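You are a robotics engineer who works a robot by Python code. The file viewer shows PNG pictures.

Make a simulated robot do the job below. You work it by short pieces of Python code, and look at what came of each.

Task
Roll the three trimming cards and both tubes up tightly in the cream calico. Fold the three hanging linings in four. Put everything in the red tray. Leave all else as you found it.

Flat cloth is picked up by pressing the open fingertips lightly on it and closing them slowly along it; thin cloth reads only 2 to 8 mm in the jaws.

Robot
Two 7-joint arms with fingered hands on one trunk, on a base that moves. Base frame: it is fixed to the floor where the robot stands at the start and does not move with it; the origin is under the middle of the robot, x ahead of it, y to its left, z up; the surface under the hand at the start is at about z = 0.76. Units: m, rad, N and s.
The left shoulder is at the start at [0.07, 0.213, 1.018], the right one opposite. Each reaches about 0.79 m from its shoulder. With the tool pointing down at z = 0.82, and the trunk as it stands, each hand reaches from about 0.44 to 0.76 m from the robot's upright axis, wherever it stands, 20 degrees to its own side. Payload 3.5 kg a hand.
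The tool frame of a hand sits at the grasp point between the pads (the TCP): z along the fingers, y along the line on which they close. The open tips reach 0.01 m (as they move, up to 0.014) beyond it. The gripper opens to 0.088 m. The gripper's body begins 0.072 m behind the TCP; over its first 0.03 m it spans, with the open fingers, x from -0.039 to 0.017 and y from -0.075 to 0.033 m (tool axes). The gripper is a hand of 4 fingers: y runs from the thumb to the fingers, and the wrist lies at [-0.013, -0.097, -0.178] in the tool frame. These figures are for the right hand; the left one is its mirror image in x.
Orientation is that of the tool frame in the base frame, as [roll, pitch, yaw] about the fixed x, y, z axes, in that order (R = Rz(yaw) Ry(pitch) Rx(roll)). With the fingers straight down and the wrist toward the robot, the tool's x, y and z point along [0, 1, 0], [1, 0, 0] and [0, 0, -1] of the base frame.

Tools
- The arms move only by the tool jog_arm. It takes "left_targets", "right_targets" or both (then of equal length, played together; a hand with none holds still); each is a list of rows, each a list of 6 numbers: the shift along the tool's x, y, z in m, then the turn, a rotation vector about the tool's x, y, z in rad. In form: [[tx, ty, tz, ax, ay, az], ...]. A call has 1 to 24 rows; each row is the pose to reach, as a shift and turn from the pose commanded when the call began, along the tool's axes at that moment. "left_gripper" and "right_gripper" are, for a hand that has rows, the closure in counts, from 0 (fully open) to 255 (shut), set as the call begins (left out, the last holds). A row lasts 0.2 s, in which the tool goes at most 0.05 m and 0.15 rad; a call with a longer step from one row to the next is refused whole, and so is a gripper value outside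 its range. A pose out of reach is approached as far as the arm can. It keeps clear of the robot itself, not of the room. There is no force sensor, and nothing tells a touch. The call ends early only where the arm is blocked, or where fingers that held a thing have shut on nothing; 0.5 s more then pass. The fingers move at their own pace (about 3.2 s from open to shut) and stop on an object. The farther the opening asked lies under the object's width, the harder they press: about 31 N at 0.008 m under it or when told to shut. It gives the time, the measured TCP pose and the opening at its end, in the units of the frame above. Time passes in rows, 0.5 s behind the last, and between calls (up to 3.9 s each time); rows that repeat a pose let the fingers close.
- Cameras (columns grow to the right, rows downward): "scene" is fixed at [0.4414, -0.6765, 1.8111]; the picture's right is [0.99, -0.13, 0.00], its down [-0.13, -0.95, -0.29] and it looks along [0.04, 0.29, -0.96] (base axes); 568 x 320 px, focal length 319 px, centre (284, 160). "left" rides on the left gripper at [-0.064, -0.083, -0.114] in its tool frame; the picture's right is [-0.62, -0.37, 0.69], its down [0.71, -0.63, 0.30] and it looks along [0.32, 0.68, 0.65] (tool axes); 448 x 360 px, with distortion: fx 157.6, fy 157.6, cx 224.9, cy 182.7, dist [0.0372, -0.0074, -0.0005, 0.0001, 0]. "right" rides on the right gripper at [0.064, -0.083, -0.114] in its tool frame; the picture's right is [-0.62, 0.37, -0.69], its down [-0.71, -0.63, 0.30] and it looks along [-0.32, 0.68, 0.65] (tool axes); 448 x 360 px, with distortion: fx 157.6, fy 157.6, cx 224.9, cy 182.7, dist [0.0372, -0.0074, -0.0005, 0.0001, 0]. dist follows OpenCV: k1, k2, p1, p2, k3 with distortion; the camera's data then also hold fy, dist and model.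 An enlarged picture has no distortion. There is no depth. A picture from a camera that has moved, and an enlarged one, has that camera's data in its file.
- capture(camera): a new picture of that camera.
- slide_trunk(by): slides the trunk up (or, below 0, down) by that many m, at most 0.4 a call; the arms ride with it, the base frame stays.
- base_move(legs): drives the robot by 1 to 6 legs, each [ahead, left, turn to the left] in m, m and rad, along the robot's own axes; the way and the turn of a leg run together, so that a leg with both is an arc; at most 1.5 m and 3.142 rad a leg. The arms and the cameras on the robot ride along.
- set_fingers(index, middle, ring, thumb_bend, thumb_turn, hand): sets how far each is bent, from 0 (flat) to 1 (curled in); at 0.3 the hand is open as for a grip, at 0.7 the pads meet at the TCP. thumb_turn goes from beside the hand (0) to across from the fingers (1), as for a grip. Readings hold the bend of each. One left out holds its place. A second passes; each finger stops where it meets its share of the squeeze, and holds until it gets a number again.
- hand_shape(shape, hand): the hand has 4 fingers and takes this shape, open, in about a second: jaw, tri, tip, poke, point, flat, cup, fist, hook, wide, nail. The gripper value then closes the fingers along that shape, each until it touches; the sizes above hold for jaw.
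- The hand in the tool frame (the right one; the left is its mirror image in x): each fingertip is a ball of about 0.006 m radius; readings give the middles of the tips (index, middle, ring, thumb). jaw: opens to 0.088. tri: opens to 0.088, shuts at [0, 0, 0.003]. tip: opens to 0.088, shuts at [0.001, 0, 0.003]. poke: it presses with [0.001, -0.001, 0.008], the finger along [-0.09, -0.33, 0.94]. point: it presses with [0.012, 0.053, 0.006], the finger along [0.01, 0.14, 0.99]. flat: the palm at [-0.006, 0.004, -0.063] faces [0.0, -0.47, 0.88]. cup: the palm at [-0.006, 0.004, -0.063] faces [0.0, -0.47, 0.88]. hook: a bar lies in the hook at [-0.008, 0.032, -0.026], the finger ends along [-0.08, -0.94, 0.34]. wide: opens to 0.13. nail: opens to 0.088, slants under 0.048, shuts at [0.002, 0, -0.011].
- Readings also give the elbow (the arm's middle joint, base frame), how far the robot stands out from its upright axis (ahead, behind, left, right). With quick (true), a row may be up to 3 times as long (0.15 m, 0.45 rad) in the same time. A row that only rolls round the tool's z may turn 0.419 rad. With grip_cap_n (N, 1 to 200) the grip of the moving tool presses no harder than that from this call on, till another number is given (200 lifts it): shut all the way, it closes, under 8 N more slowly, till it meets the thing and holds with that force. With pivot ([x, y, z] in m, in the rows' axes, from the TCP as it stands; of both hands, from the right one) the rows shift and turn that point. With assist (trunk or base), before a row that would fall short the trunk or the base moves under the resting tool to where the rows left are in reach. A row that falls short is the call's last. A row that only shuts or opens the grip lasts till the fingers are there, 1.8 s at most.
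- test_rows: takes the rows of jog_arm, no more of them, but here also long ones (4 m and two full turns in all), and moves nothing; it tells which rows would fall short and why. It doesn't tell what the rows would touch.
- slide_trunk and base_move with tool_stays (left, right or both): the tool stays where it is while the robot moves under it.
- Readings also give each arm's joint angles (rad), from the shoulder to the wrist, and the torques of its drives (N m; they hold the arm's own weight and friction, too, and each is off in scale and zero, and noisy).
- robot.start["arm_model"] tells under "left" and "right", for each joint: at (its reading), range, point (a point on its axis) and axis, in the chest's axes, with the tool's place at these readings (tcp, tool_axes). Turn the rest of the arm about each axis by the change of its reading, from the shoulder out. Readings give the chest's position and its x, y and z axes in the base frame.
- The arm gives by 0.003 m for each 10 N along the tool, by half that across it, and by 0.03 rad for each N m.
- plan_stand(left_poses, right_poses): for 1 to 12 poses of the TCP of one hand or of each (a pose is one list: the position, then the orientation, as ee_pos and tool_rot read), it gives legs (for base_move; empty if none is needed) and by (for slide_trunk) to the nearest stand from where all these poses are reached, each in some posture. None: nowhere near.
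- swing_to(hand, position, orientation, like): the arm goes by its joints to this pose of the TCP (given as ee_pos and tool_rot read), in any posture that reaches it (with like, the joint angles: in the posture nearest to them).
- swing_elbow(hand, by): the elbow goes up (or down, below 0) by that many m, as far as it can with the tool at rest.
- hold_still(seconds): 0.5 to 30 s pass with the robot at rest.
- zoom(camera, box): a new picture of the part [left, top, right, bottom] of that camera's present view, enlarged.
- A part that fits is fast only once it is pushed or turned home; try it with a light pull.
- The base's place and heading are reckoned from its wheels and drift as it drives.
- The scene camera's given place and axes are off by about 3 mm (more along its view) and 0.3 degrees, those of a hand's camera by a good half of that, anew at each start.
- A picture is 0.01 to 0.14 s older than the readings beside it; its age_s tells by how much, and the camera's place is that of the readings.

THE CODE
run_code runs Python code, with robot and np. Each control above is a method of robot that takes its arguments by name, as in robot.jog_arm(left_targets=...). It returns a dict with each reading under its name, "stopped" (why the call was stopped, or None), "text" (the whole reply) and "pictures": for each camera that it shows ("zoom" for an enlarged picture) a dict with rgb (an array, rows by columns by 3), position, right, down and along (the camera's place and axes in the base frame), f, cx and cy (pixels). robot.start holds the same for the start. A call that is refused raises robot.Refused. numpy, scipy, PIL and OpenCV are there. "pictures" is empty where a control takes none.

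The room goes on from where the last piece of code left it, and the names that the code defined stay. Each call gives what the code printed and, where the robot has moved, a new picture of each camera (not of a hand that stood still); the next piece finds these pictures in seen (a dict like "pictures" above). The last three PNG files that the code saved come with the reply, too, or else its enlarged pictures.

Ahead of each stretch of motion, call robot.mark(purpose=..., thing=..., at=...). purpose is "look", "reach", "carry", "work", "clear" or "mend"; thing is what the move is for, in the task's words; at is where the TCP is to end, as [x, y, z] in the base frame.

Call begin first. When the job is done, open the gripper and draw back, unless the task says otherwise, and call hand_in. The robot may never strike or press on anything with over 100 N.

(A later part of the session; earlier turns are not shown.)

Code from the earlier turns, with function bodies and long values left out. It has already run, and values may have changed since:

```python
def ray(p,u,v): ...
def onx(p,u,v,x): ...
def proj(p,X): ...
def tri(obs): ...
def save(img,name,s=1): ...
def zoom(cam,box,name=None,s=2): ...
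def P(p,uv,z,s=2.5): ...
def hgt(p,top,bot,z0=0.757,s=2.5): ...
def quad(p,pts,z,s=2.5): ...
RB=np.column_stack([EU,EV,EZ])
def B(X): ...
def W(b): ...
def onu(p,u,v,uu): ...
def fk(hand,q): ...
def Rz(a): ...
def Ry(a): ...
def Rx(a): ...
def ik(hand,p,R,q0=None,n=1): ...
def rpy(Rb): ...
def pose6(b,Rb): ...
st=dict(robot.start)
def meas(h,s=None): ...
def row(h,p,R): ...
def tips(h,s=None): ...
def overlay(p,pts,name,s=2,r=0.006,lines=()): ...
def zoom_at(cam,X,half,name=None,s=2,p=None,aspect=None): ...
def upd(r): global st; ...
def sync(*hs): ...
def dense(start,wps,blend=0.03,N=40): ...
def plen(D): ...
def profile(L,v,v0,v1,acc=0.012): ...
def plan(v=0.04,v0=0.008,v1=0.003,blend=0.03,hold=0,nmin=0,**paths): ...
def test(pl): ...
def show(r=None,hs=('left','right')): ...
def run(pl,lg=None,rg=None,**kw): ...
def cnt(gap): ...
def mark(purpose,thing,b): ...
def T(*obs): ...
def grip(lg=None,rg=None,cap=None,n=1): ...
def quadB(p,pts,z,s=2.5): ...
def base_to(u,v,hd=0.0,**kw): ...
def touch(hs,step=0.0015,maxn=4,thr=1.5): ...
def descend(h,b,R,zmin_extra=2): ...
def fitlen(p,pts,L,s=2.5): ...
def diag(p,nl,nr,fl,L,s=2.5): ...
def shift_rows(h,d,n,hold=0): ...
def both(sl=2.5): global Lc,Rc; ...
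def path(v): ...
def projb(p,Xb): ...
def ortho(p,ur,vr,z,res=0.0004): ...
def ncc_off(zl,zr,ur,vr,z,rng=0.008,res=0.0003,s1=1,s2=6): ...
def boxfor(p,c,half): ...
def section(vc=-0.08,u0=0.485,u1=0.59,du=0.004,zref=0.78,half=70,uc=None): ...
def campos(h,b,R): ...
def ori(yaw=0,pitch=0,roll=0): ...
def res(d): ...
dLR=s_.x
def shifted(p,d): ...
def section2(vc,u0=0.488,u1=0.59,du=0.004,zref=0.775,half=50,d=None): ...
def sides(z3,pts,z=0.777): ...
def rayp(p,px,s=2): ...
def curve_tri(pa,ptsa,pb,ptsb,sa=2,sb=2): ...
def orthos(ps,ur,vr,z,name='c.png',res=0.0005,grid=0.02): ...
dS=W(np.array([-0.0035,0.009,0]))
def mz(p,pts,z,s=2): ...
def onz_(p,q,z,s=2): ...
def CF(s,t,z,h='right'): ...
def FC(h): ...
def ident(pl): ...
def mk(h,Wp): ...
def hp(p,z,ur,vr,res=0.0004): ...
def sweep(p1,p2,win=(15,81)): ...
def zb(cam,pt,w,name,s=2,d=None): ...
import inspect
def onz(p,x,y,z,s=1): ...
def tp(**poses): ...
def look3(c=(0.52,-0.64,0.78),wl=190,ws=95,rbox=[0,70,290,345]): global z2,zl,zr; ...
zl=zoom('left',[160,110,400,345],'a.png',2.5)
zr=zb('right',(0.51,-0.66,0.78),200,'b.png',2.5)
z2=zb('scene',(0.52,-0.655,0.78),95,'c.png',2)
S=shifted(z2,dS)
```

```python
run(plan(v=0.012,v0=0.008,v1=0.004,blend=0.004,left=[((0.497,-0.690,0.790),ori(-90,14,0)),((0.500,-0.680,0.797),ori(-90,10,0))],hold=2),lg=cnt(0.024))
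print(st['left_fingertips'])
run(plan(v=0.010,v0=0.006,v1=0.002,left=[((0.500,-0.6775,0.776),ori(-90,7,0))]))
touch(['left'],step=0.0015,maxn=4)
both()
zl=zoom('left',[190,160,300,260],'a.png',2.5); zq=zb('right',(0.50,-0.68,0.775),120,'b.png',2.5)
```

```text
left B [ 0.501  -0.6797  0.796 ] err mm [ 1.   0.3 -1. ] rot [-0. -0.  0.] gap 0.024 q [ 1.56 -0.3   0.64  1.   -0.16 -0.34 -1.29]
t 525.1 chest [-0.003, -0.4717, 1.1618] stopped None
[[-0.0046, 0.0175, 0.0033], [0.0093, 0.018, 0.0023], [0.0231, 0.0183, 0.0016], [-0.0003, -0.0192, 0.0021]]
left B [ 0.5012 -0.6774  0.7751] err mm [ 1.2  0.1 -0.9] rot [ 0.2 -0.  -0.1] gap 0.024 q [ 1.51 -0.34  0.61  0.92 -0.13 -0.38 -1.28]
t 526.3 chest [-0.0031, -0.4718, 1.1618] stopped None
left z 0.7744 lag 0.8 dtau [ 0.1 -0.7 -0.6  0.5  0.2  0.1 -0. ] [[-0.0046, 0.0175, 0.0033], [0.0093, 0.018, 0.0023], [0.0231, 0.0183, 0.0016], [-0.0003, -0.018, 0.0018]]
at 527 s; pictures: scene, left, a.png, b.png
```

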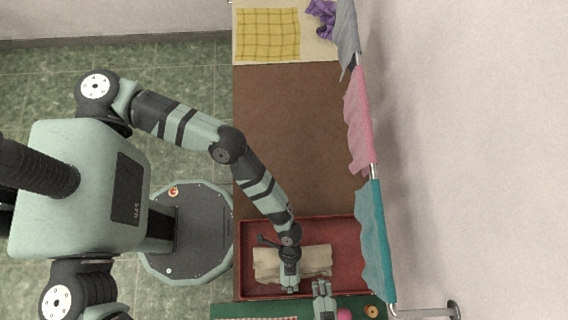

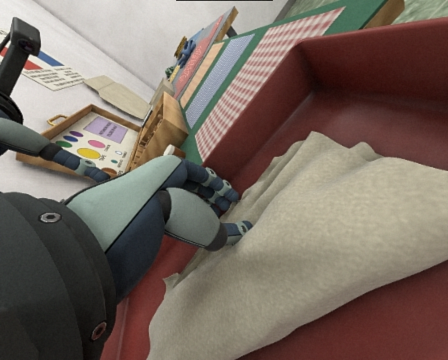

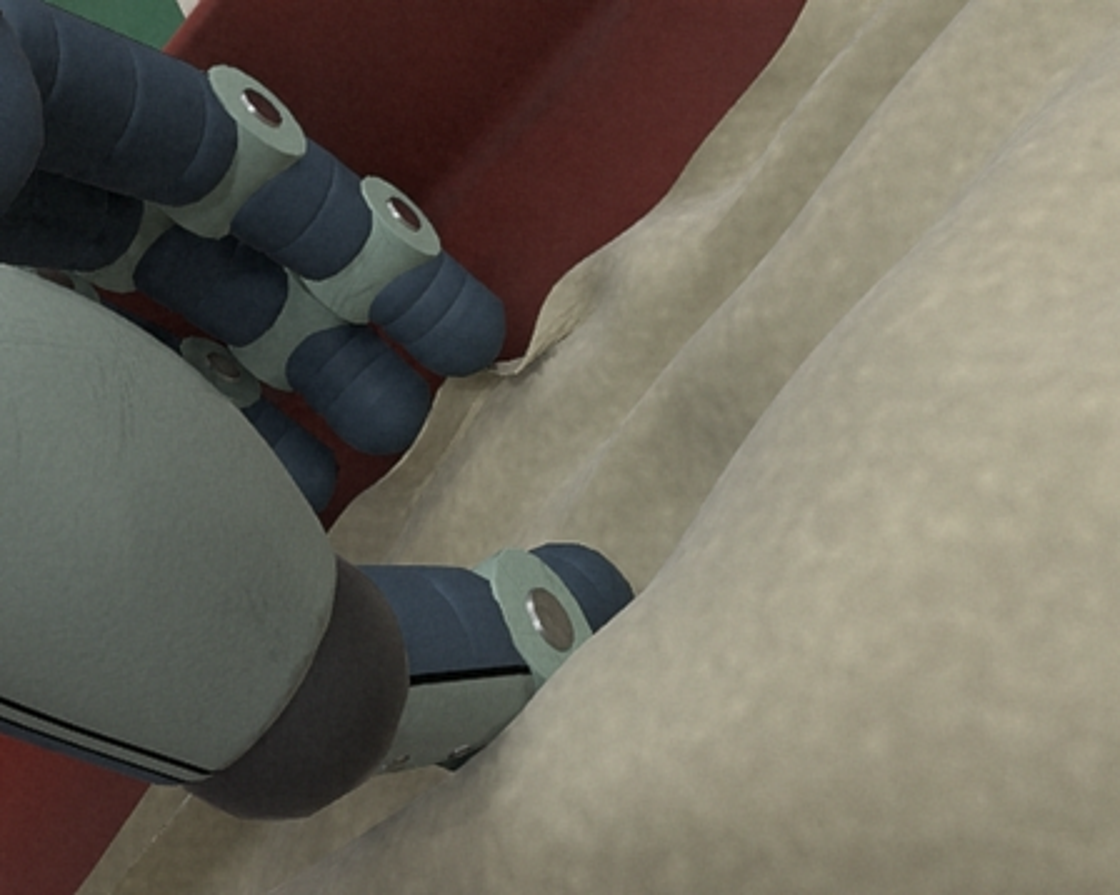

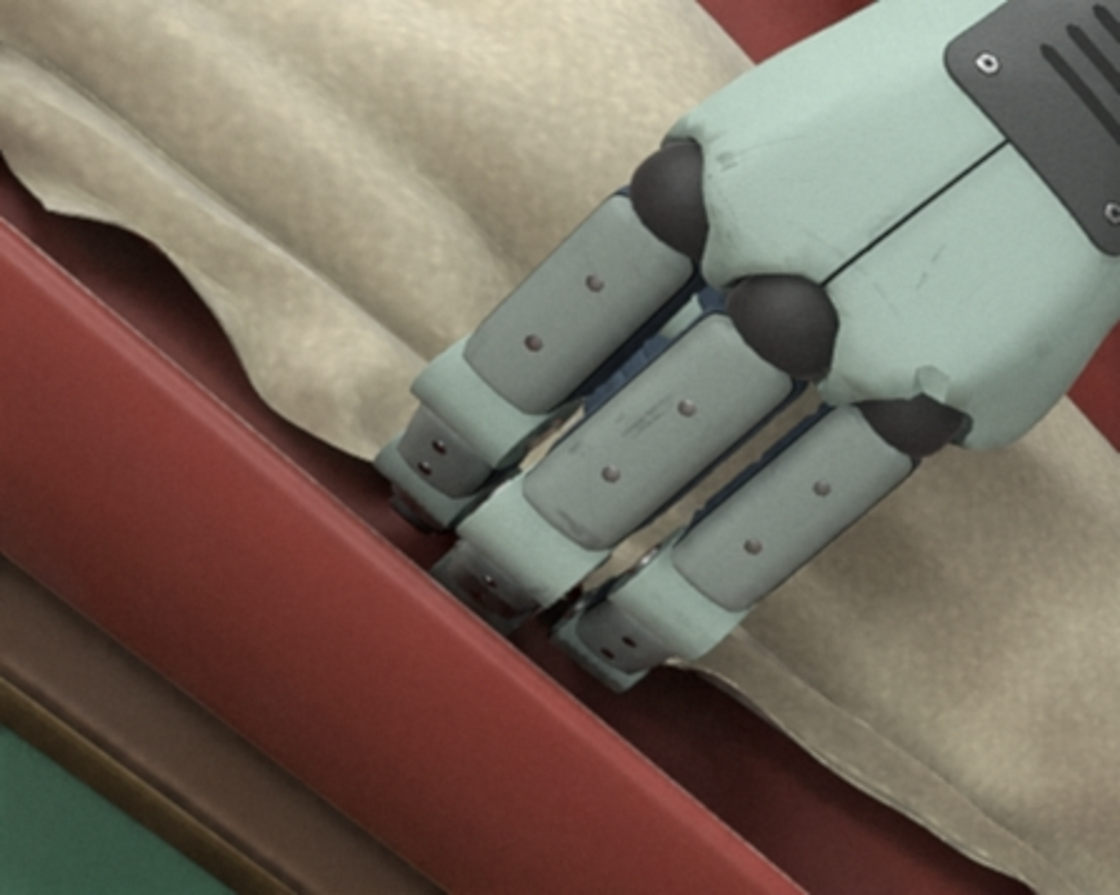

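```python
run({'left':[(W((0.500,-0.6765,0.7715)),RB@ori(-90,3,0))]*2})
print(st['left_fingertips'],st['left_joint torques'])
grip(lg=255,cap=7,n=6)
both()
zl=zoom('left',[190,160,300,260],'a.png',2.5); zq=zb('right',(0.50,-0.68,0.775),150,'b.png',2.5)
```

```text
left B [ 0.501  -0.6766  0.7722] err mm [ 1.  -0.1  0.7] rot [ 0.1 -0.1 -0.2] gap 0.0233 q [ 1.52 -0.39  0.58  0.87 -0.07 -0.41 -1.26]
t 527.7 chest [-0.0034, -0.4716, 1.1618] stopped None
[[-0.0046, 0.0175, 0.0033], [0.0093, 0.018, 0.0023], [0.0231, 0.0183, 0.0016], [-0.0005, -0.0178, 0.0032]] [12.94, -0.63, 1.68, -3.02, -0.17, -0.12, -0.01]
left B [ 0.5015 -0.6769  0.7721] err mm [ 1.5 -0.4  0.6] rot [ 0.1 -0.2 -0.2] gap 0.0 q [ 1.52 -0.39  0.58  0.87 -0.07 -0.41 -1.26]
t 530.2 chest [-0.0034, -0.4716, 1.1618] stopped None
  tips [[-0.0052, 0.0002, 0.0023], [0.0099, 0.004, 0.0048], [0.0239, -0.0002, 0.0008], [0.0029, -0.0034, 0.0025]] [0.71, 0.7, 0.72, 0.7, 1.0]
at 530 s; pictures: scene, left, a.png, b.png
```

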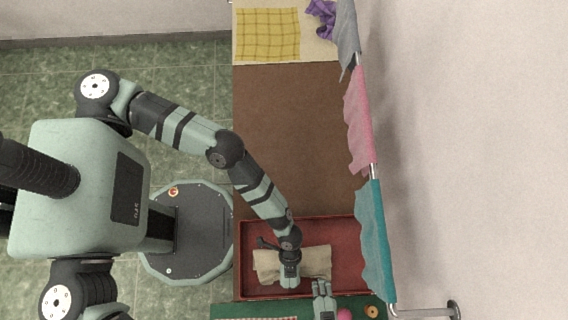

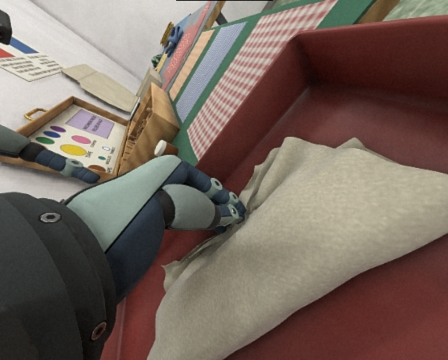

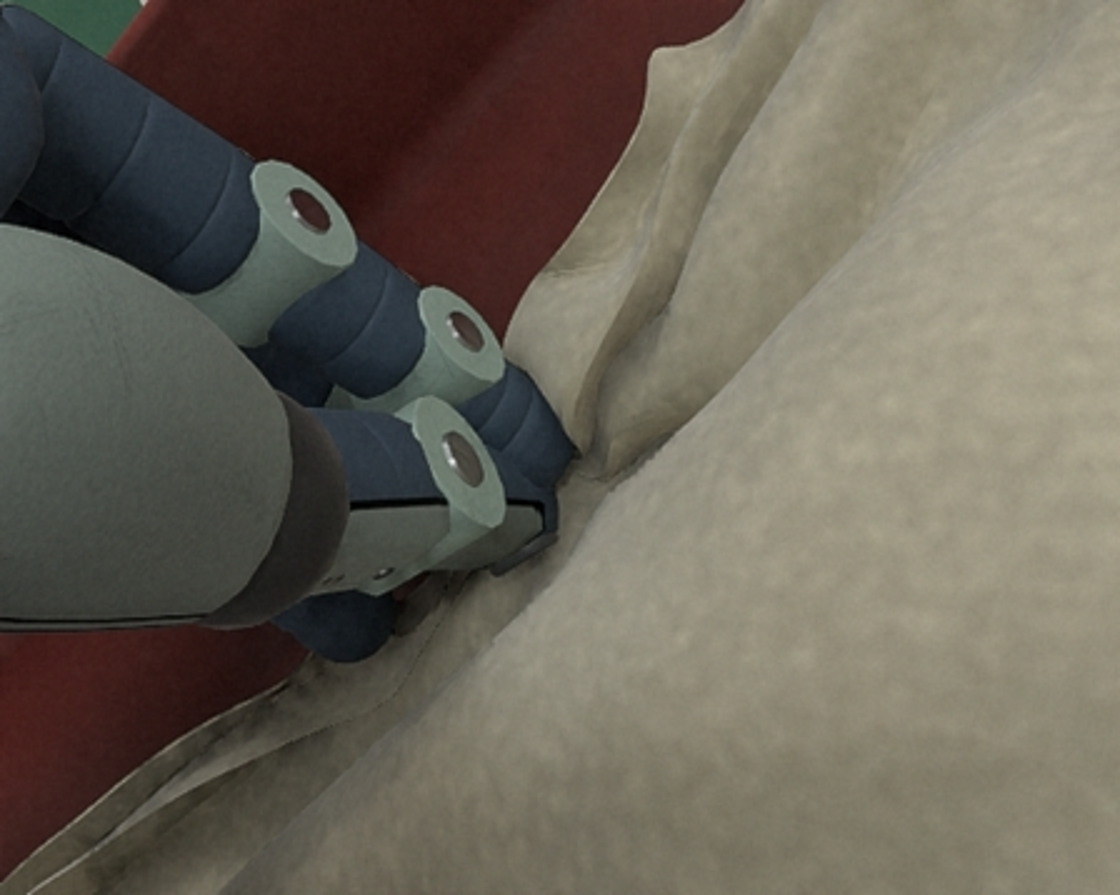

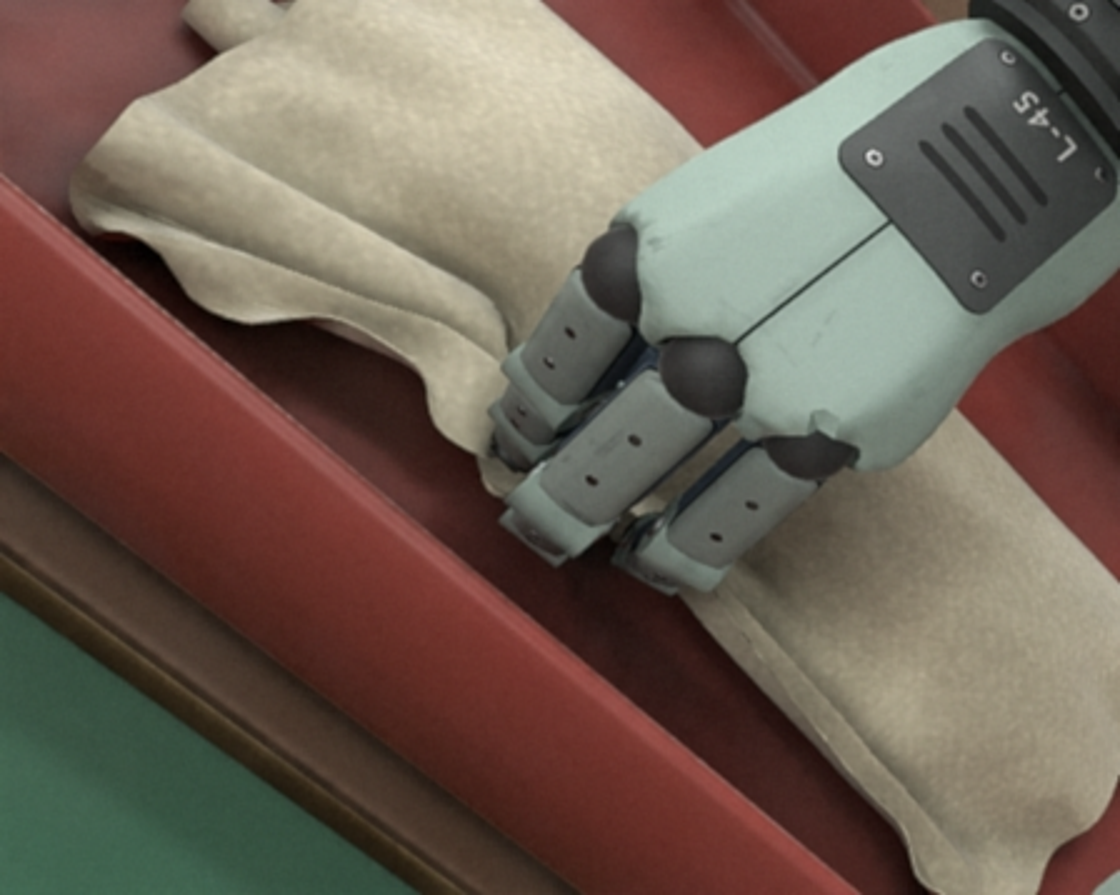

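```python
run(plan(v=0.008,v0=0.004,v1=0.003,left=[((0.500,-0.680,0.795),ori(-90,5,0))]))
print(st['left_fingertips'])
both()
zl=zoom('left',[160,130,340,300],'a.png',2.5); zq=zb('right',(0.50,-0.68,0.785),180,'b.png',2.5)
```

```text
left B [ 0.5009 -0.6798  0.7941] err mm [ 0.9  0.2 -0.9] rot [ 0.3  0.1 -0.2] gap 0.0 q [ 1.58 -0.36  0.61  0.95 -0.09 -0.39 -1.24]
t 531.5 chest [-0.0031, -0.4719, 1.1618] stopped None
[[-0.0045, 0.0024, 0.004], [0.0091, 0.0032, 0.0049], [0.0242, 0.0009, -0.0003], [0.0029, -0.0034, 0.0025]]
at 533 s; pictures: scene, left, a.png, b.png
```

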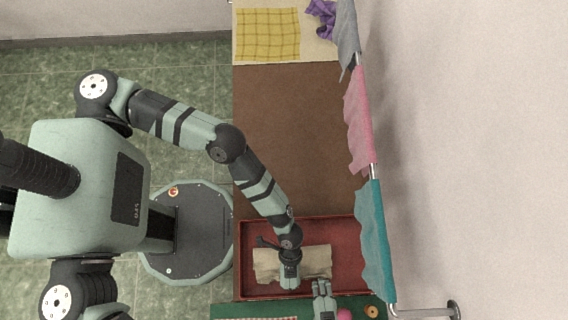

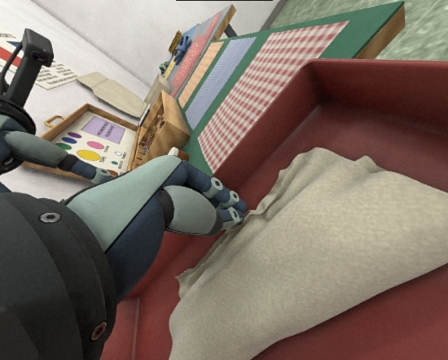

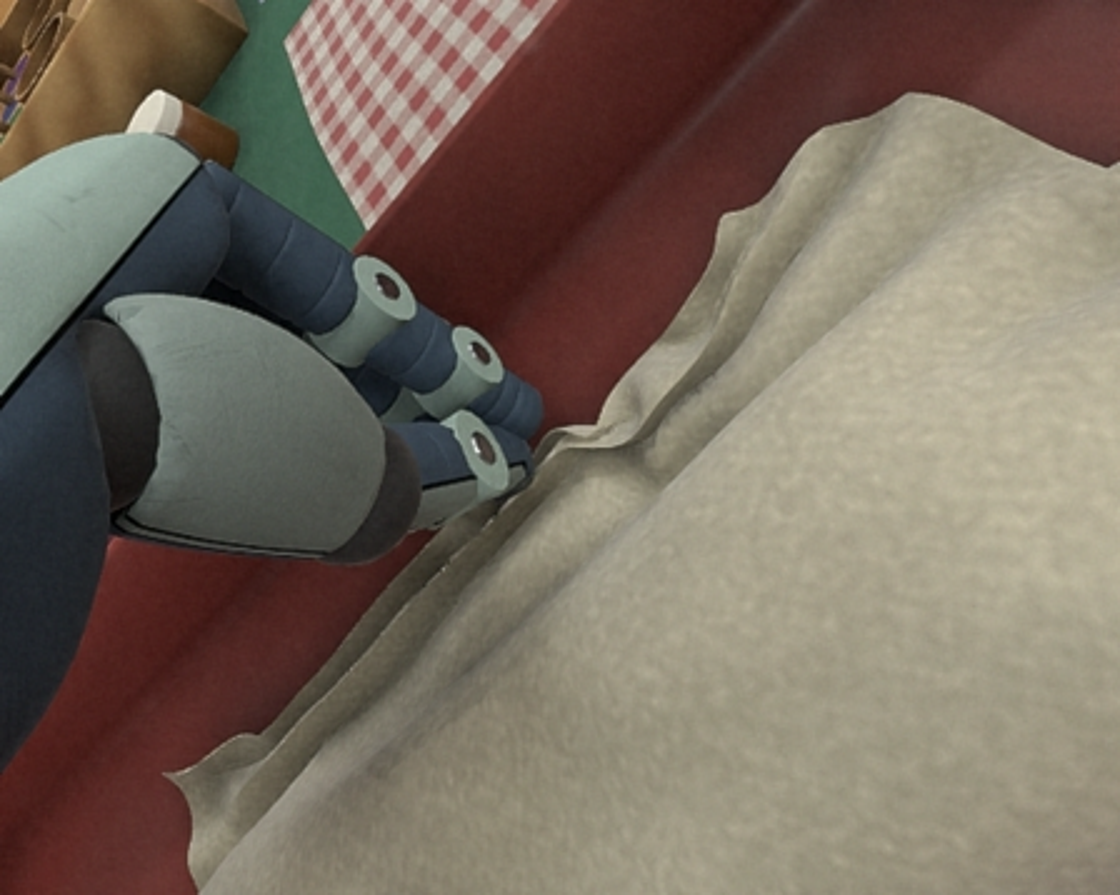

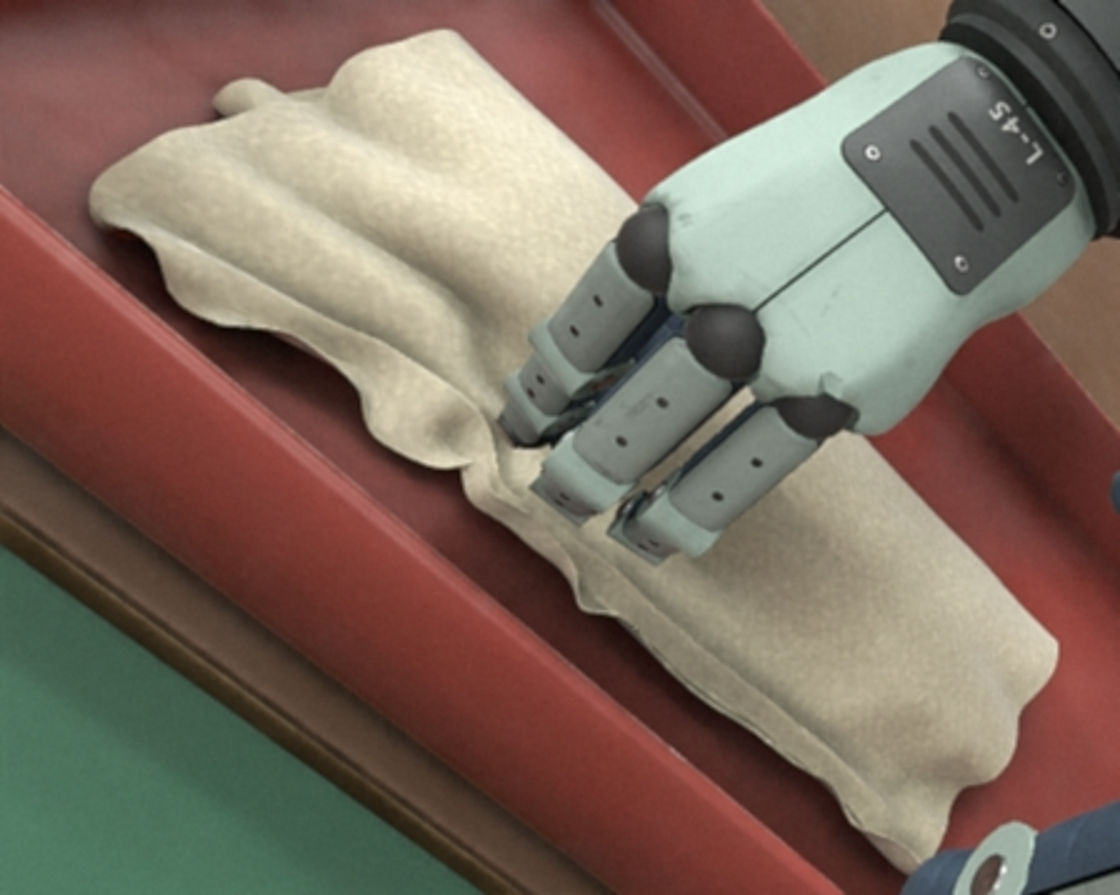

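```python
za=zb('right',(0.445,-0.69,0.775),70,'a.png',2.5); zb2=zb('right',(0.575,-0.685,0.772),85,'b.png',2.5); z2=zb('scene',(0.52,-0.655,0.78),95,'c.png',2)
```

```text
at 536 s; pictures: a.png, b.png, c.png
```

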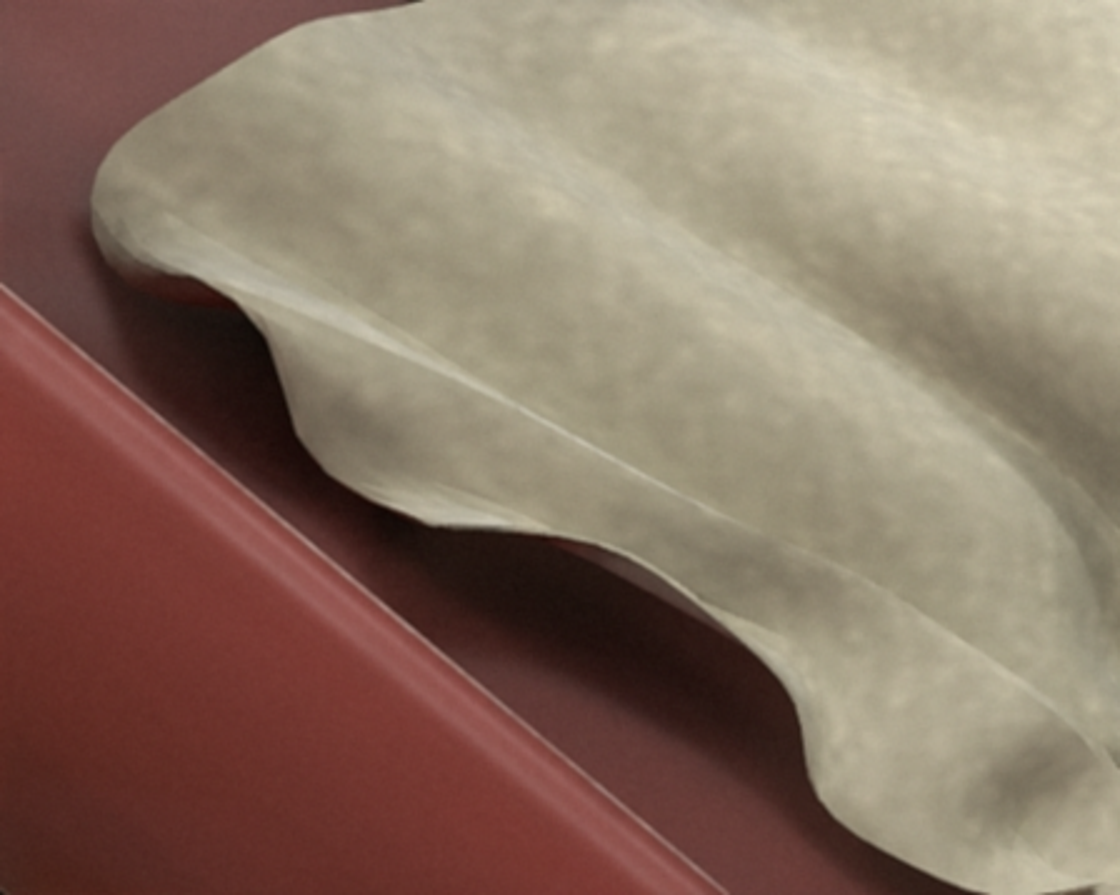

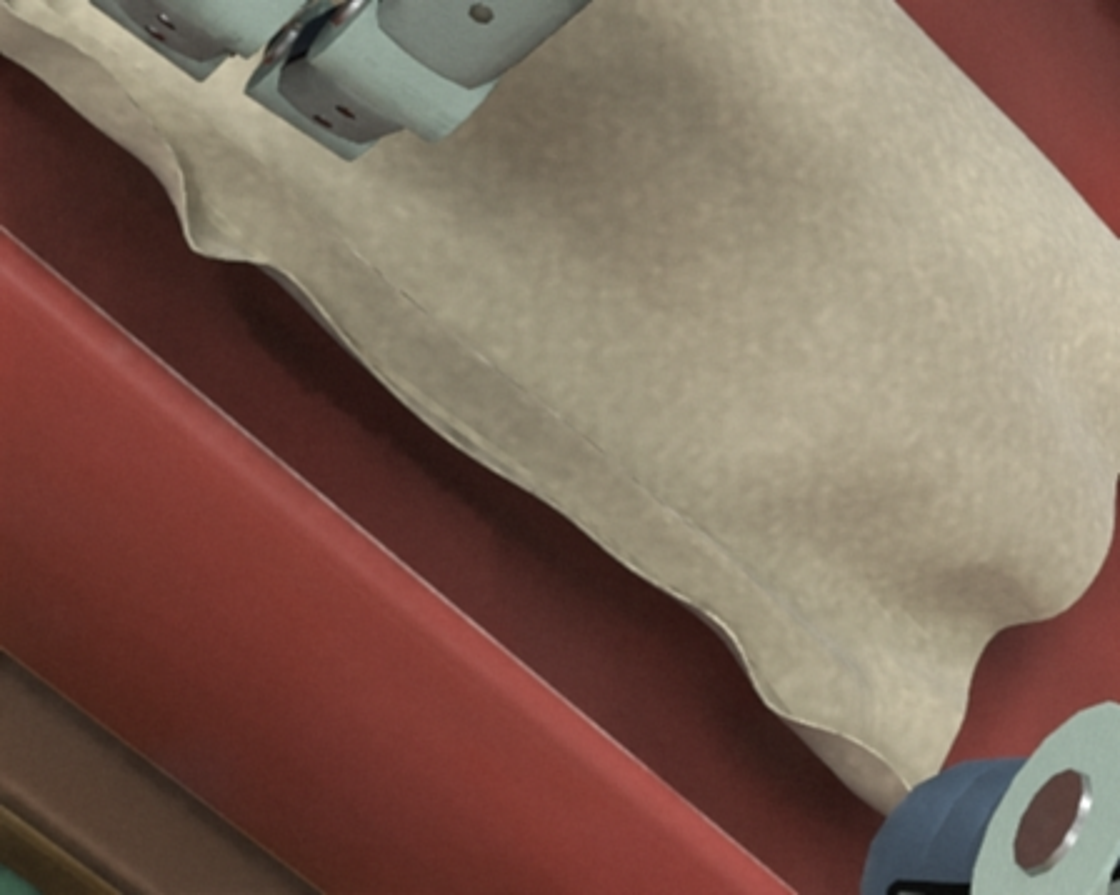

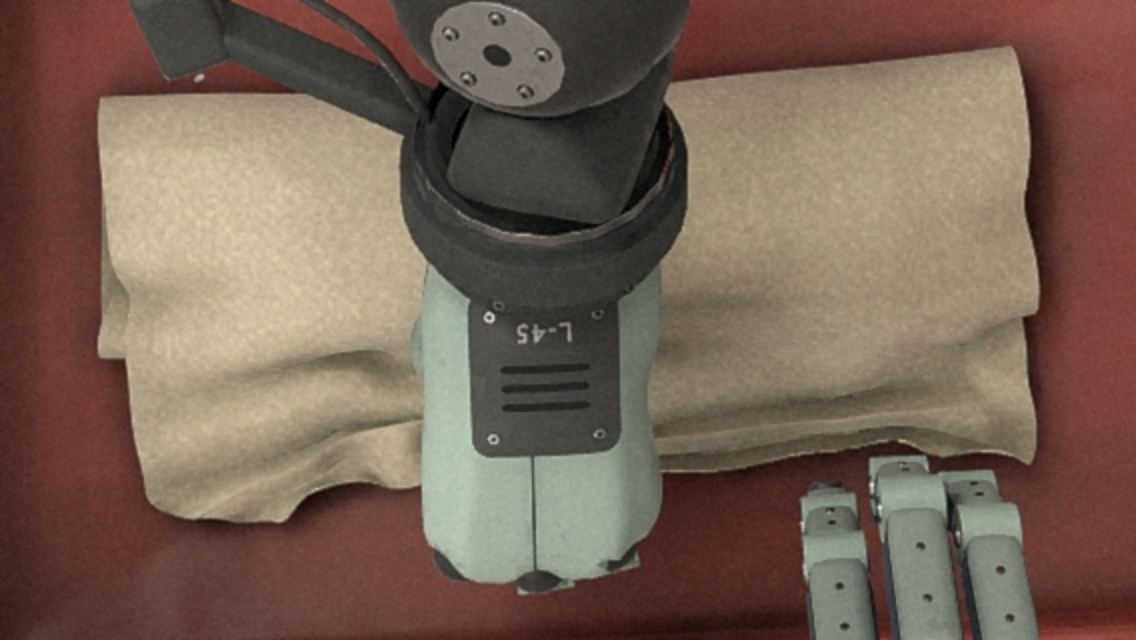

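```python
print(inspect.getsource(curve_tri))
S=shifted(z2,dS)
print('notch',T((za,432,524,2.5),(S,285,521,2)))
print('spike',T((zb2,900,815,2.5),(S,1033,463,2)))
scn=[(660,472),(700,471),(760,467),(800,458),(850,447),(885,441),(930,447),(965,455),(1030,462)]
print(curve_tri)
```

```text
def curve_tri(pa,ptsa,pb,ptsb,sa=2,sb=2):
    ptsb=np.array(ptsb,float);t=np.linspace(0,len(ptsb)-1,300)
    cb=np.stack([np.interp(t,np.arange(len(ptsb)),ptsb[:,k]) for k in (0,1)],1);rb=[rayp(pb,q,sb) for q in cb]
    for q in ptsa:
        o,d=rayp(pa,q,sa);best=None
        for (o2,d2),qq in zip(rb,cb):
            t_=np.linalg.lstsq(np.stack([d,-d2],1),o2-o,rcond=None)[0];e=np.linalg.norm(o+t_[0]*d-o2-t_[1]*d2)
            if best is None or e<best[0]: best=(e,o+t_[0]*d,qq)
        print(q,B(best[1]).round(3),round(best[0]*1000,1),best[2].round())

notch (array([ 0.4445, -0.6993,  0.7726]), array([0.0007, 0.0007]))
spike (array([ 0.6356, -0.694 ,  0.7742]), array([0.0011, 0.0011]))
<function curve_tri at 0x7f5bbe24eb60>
at 536 s; pictures: none, as the robot has not moved
```

```python
curve_tri(S,scn[:-1],zb2,[(100,130),(165,180),(190,248),(265,265),(340,350),(420,415),(520,485),(620,555),(715,620),(765,705),(840,735),(905,785)],2,2.5)
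curve_tri(S,[(200,520),(250,522),(300,500),(330,486),(365,481),(400,488)],za,[(130,275),(200,280),(265,330),(300,440),(360,490),(432,524),(560,538),(650,570),(760,650),(800,720),(820,800),(900,860),(1000,890)],2,2.5)
orthos([S,shifted(zl,dLR),zq],(0.39,0.66),(-0.73,-0.58),0.775,res=0.00045,grid=0.01)
```

```text
(660, 472) [ 0.541 -0.692  0.772] 0.1 [297. 301.]
(700, 471) [ 0.551 -0.693  0.771] 0.1 [364. 370.]
(760, 467) [ 0.566 -0.692  0.772] 0.1 [476. 454.]
(800, 458) [ 0.577 -0.691  0.772] 0.0 [549. 505.]
(850, 447) [ 0.59  -0.689  0.771] 0.0 [637. 566.]
(885, 441) [ 0.599 -0.688  0.771] 0.1 [696. 607.]
(930, 447) [ 0.611 -0.69   0.77 ] 0.1 [753. 684.]
(965, 455) [ 0.619 -0.692  0.774] 0.1 [818. 726.]
(200, 520) [ 0.422 -0.698  0.772] 0.0 [141. 276.]
(250, 522) [ 0.435 -0.699  0.772] 0.0 [295. 423.]
(300, 500) [ 0.448 -0.695  0.772] 0.0 [516. 533.]
(330, 486) [ 0.456 -0.692  0.775] 0.1 [661. 578.]
(365, 481) [ 0.465 -0.691  0.774] 0.0 [767. 663.]
(400, 488) [ 0.474 -0.693  0.77 ] 0.1 [817. 787.]
at 536 s; pictures: c.png
```

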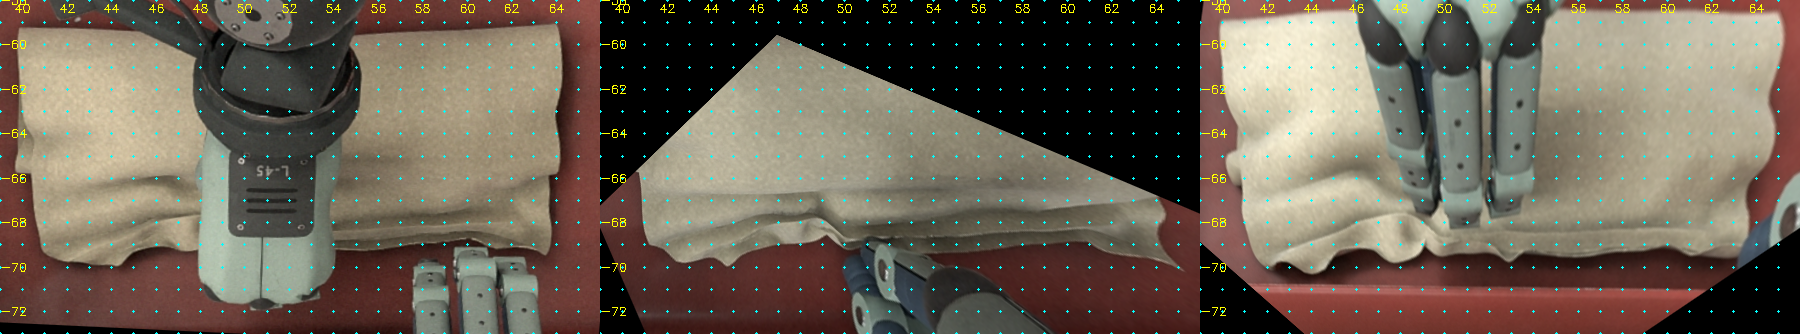

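```python
mark('mend','calico roll: pinch its outer end',(0.545,-0.684,0.772))
pl=plan(v=0.035,v0=0.008,v1=0.004,blend=0.02,left=[((0.48,-0.66,0.85),ori(-90,8,0)),((0.41,-0.43,0.89),ori(-65,20,0))],
        right=[((0.58,-0.73,0.89),ori(90,15,0),0.002),((0.565,-0.705,0.86),ori(90,12,0)),((0.545,-0.686,0.795),ori(90,9,0))])
r=test(pl)
if 'every row' in r['text']:
    run(pl,rg=cnt(0.034))
    print(B(tips('right')))
    both()
    zr=zoom('right',[150,150,290,300],'b.png',2.5); zl=zb('left',(0.52,-0.64,0.78),170,'a.png',2.5)
    orthos([zr],(0.48,0.62),(-0.73,-0.62),0.771,res=0.0002,grid=0.01)
```

```text
12 rows: every row is in reach
left B [ 0.4109 -0.4294  0.8893] err mm [ 0.9  0.6 -0.7] rot [ 0.1 -0.1 -0. ] gap 0.0 q [ 1.99  0.62  0.4   2.31 -0.41  0.32 -1.7 ]
right B [ 0.5458 -0.6858  0.7954] err mm [0.8 0.2 0.4] rot [-0.  -0.2 -0. ] gap 0.0338 q [ 1.66  0.67  0.56  1.24 -0.12 -0.84 -1.98]
t 539.5 chest [-0.0034, -0.4698, 1.1641] stopped None
[[ 0.5408 -0.6627  0.796 ]
 [ 0.5562 -0.6619  0.7962]
 [ 0.5691 -0.6624  0.7991]
 [ 0.5463 -0.7082  0.7887]]
at 541 s; pictures: scene, right, left, b.png, a.png, c.png
```

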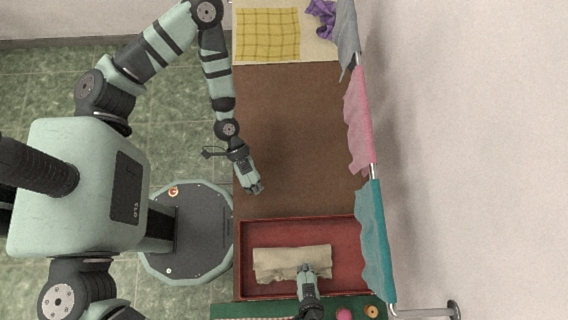

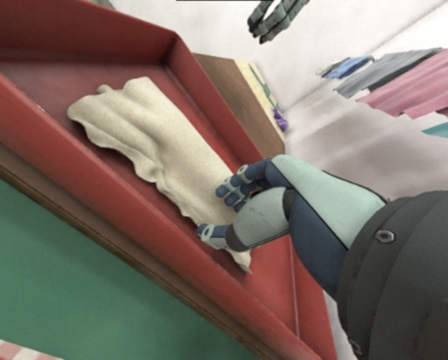

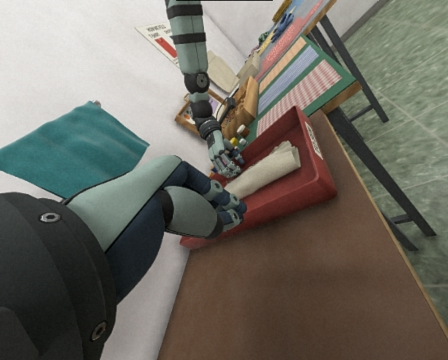

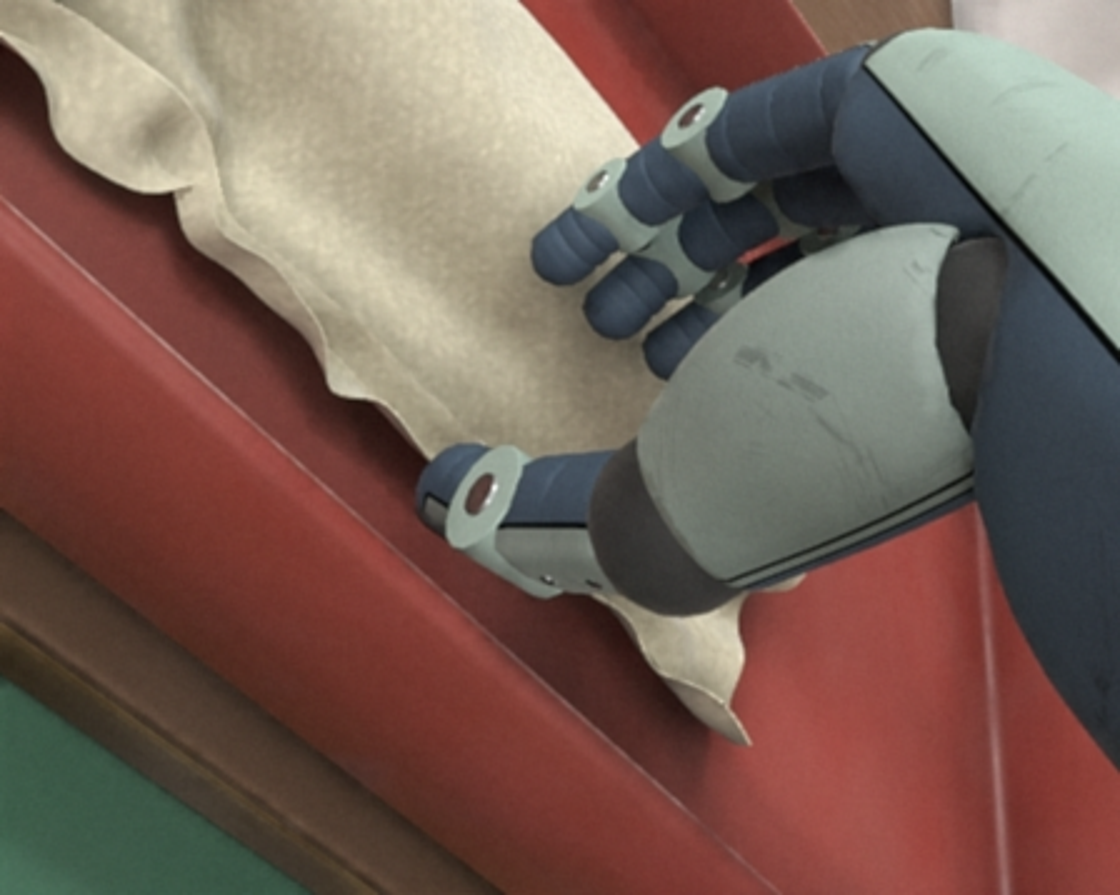

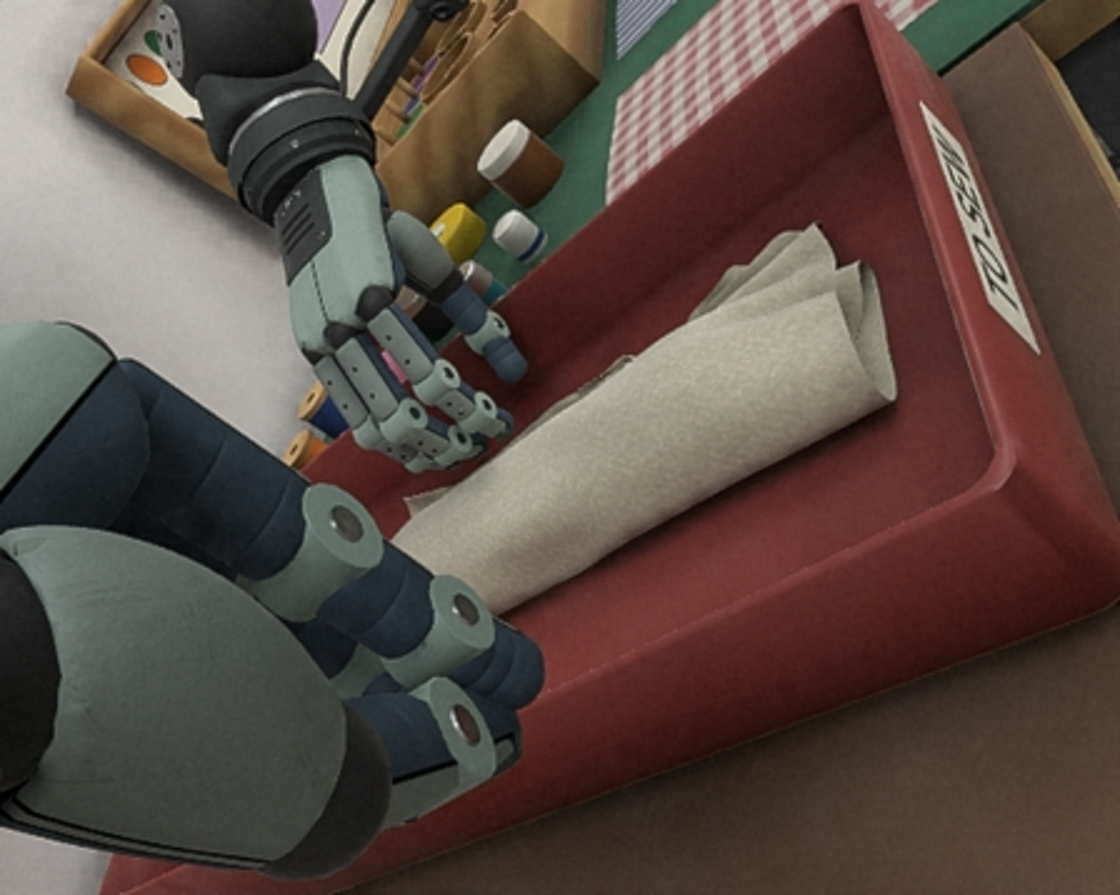

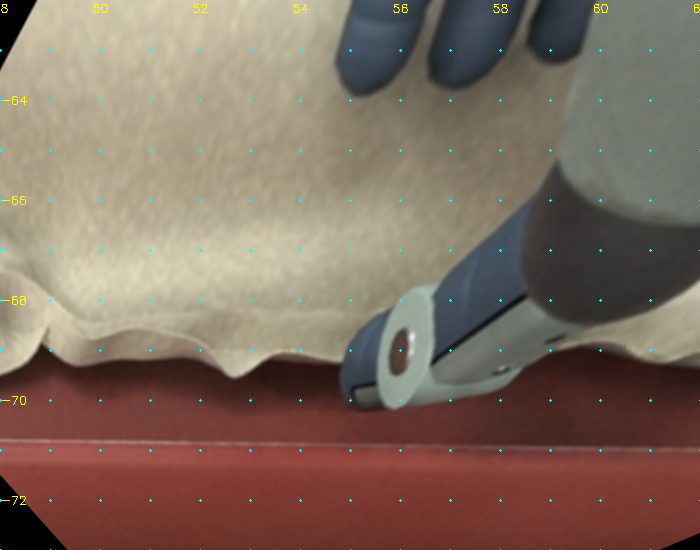

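```python
run(plan(v=0.010,v0=0.006,v1=0.002,right=[((0.545,-0.6835,0.7765),ori(90,8,0))]))
touch(['right'],step=0.0015,maxn=4)
print(B(tips('right')))
zr=zoom('right',[150,170,270,280],'b.png',2.5); zl=zb('left',(0.545,-0.68,0.775),70,'a.png',2.5)
```

```text
right B [ 0.5458 -0.6838  0.7774] err mm [ 0.8 -0.3  0.9] rot [ 0.5 -0.1 -0.1] gap 0.0338 q [ 1.61  0.64  0.57  1.19 -0.14 -0.83 -1.98]
t 544.1 chest [-0.0038, -0.4699, 1.1642] stopped None
right z 0.7751 lag -0.8 dtau [ 1.1  0.6  0.2  0.  -0.3 -0.  -0. ] [[0.005, 0.0229, 0.003], [-0.0089, 0.0237, 0.0039], [-0.0233, 0.0237, 0.0001], [-0.0005, -0.0232, 0.0031]]
right z 0.774 lag -0.4 dtau [ 1.4  0.9  0.3 -0.1 -0.2 -0.1 -0. ] [[0.005, 0.0229, 0.003], [-0.0098, 0.0226, 0.0042], [-0.0233, 0.0237, 0.0001], [-0.0005, -0.0232, 0.0031]]
right z 0.7735 lag 0.6 dtau [ 0.4  0.2 -0.3  0.1  0.1  0.  -0. ] [[0.005, 0.0229, 0.003], [-0.0094, 0.0228, 0.0032], [-0.0233, 0.0237, 0.0001], [0.0, -0.023, 0.0017]]
right z 0.7732 lag 1.8 dtau [-1.1  0.2 -0.6 -0.1  0.2  0.2 -0.1] [[0.005, 0.0229, 0.003], [-0.0106, 0.0239, 0.0035], [-0.0233, 0.0237, 0.0001], [0.0, -0.023, 0.0017]]
[[ 0.541  -0.6603  0.7735]
 [ 0.5566 -0.6592  0.7732]
 [ 0.5693 -0.6599  0.7765]
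 [ 0.546  -0.7059  0.7682]]
at 546 s; pictures: scene, right, b.png, a.png
```

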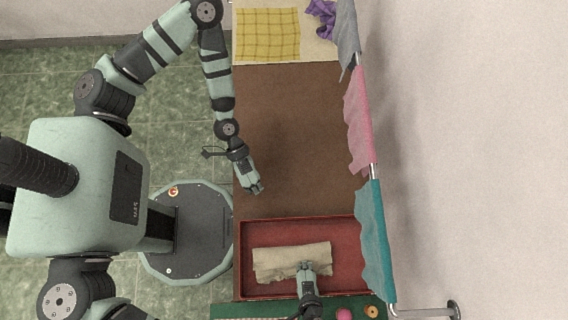

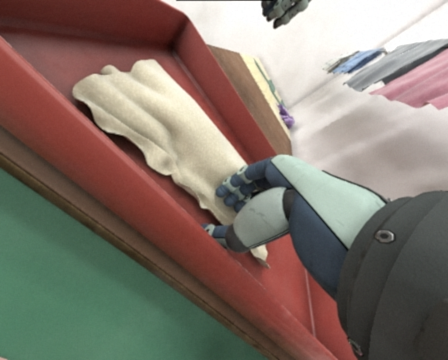

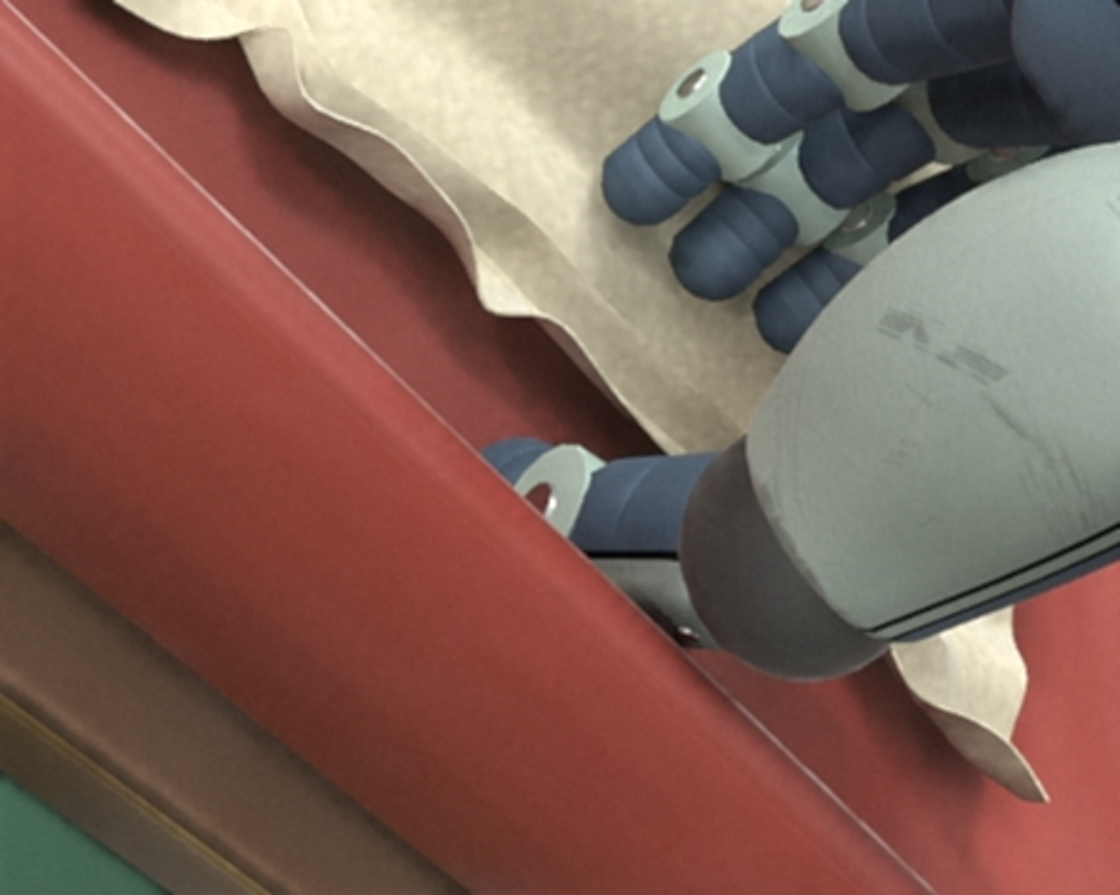

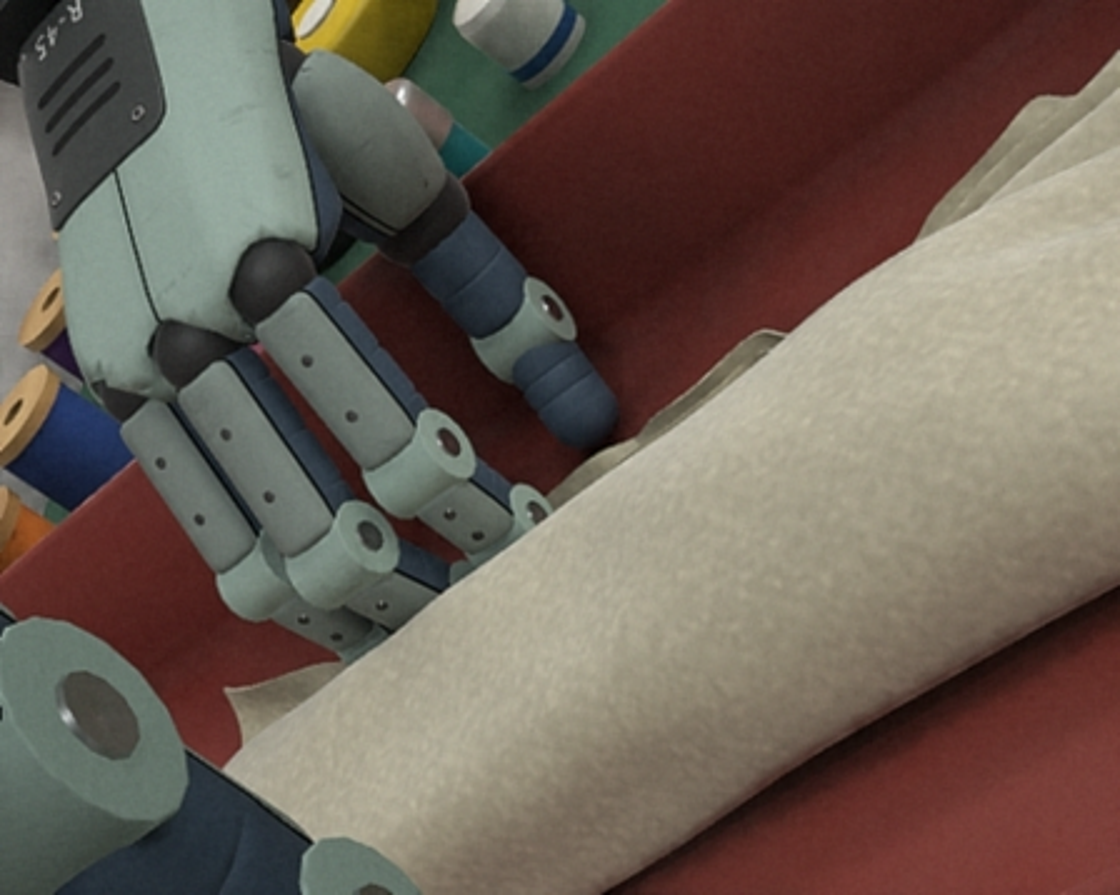

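```python
grip(rg=255,cap=7,n=8)
zr=zoom('right',[160,160,270,260],'b.png',2.5); zl=zb('left',(0.545,-0.68,0.775),70,'a.png',2.5)
```

```text
right B [ 0.5457 -0.6833  0.7721] err mm [0.7 0.2 1.6] rot [ 0.1 -0.1 -0. ] gap 0.0 q [ 1.59  0.63  0.57  1.18 -0.14 -0.83 -1.98]
t 550.0 chest [-0.0038, -0.4698, 1.1644] stopped None
  tips [[0.0054, 0.0021, 0.0024], [-0.0103, 0.0006, 0.0033], [-0.0228, -0.0006, 0.0003], [-0.0003, -0.0069, 0.0029]] [0.7, 0.71, 0.72, 0.7, 1.0]
at 550 s; pictures: scene, right, b.png, a.png
```

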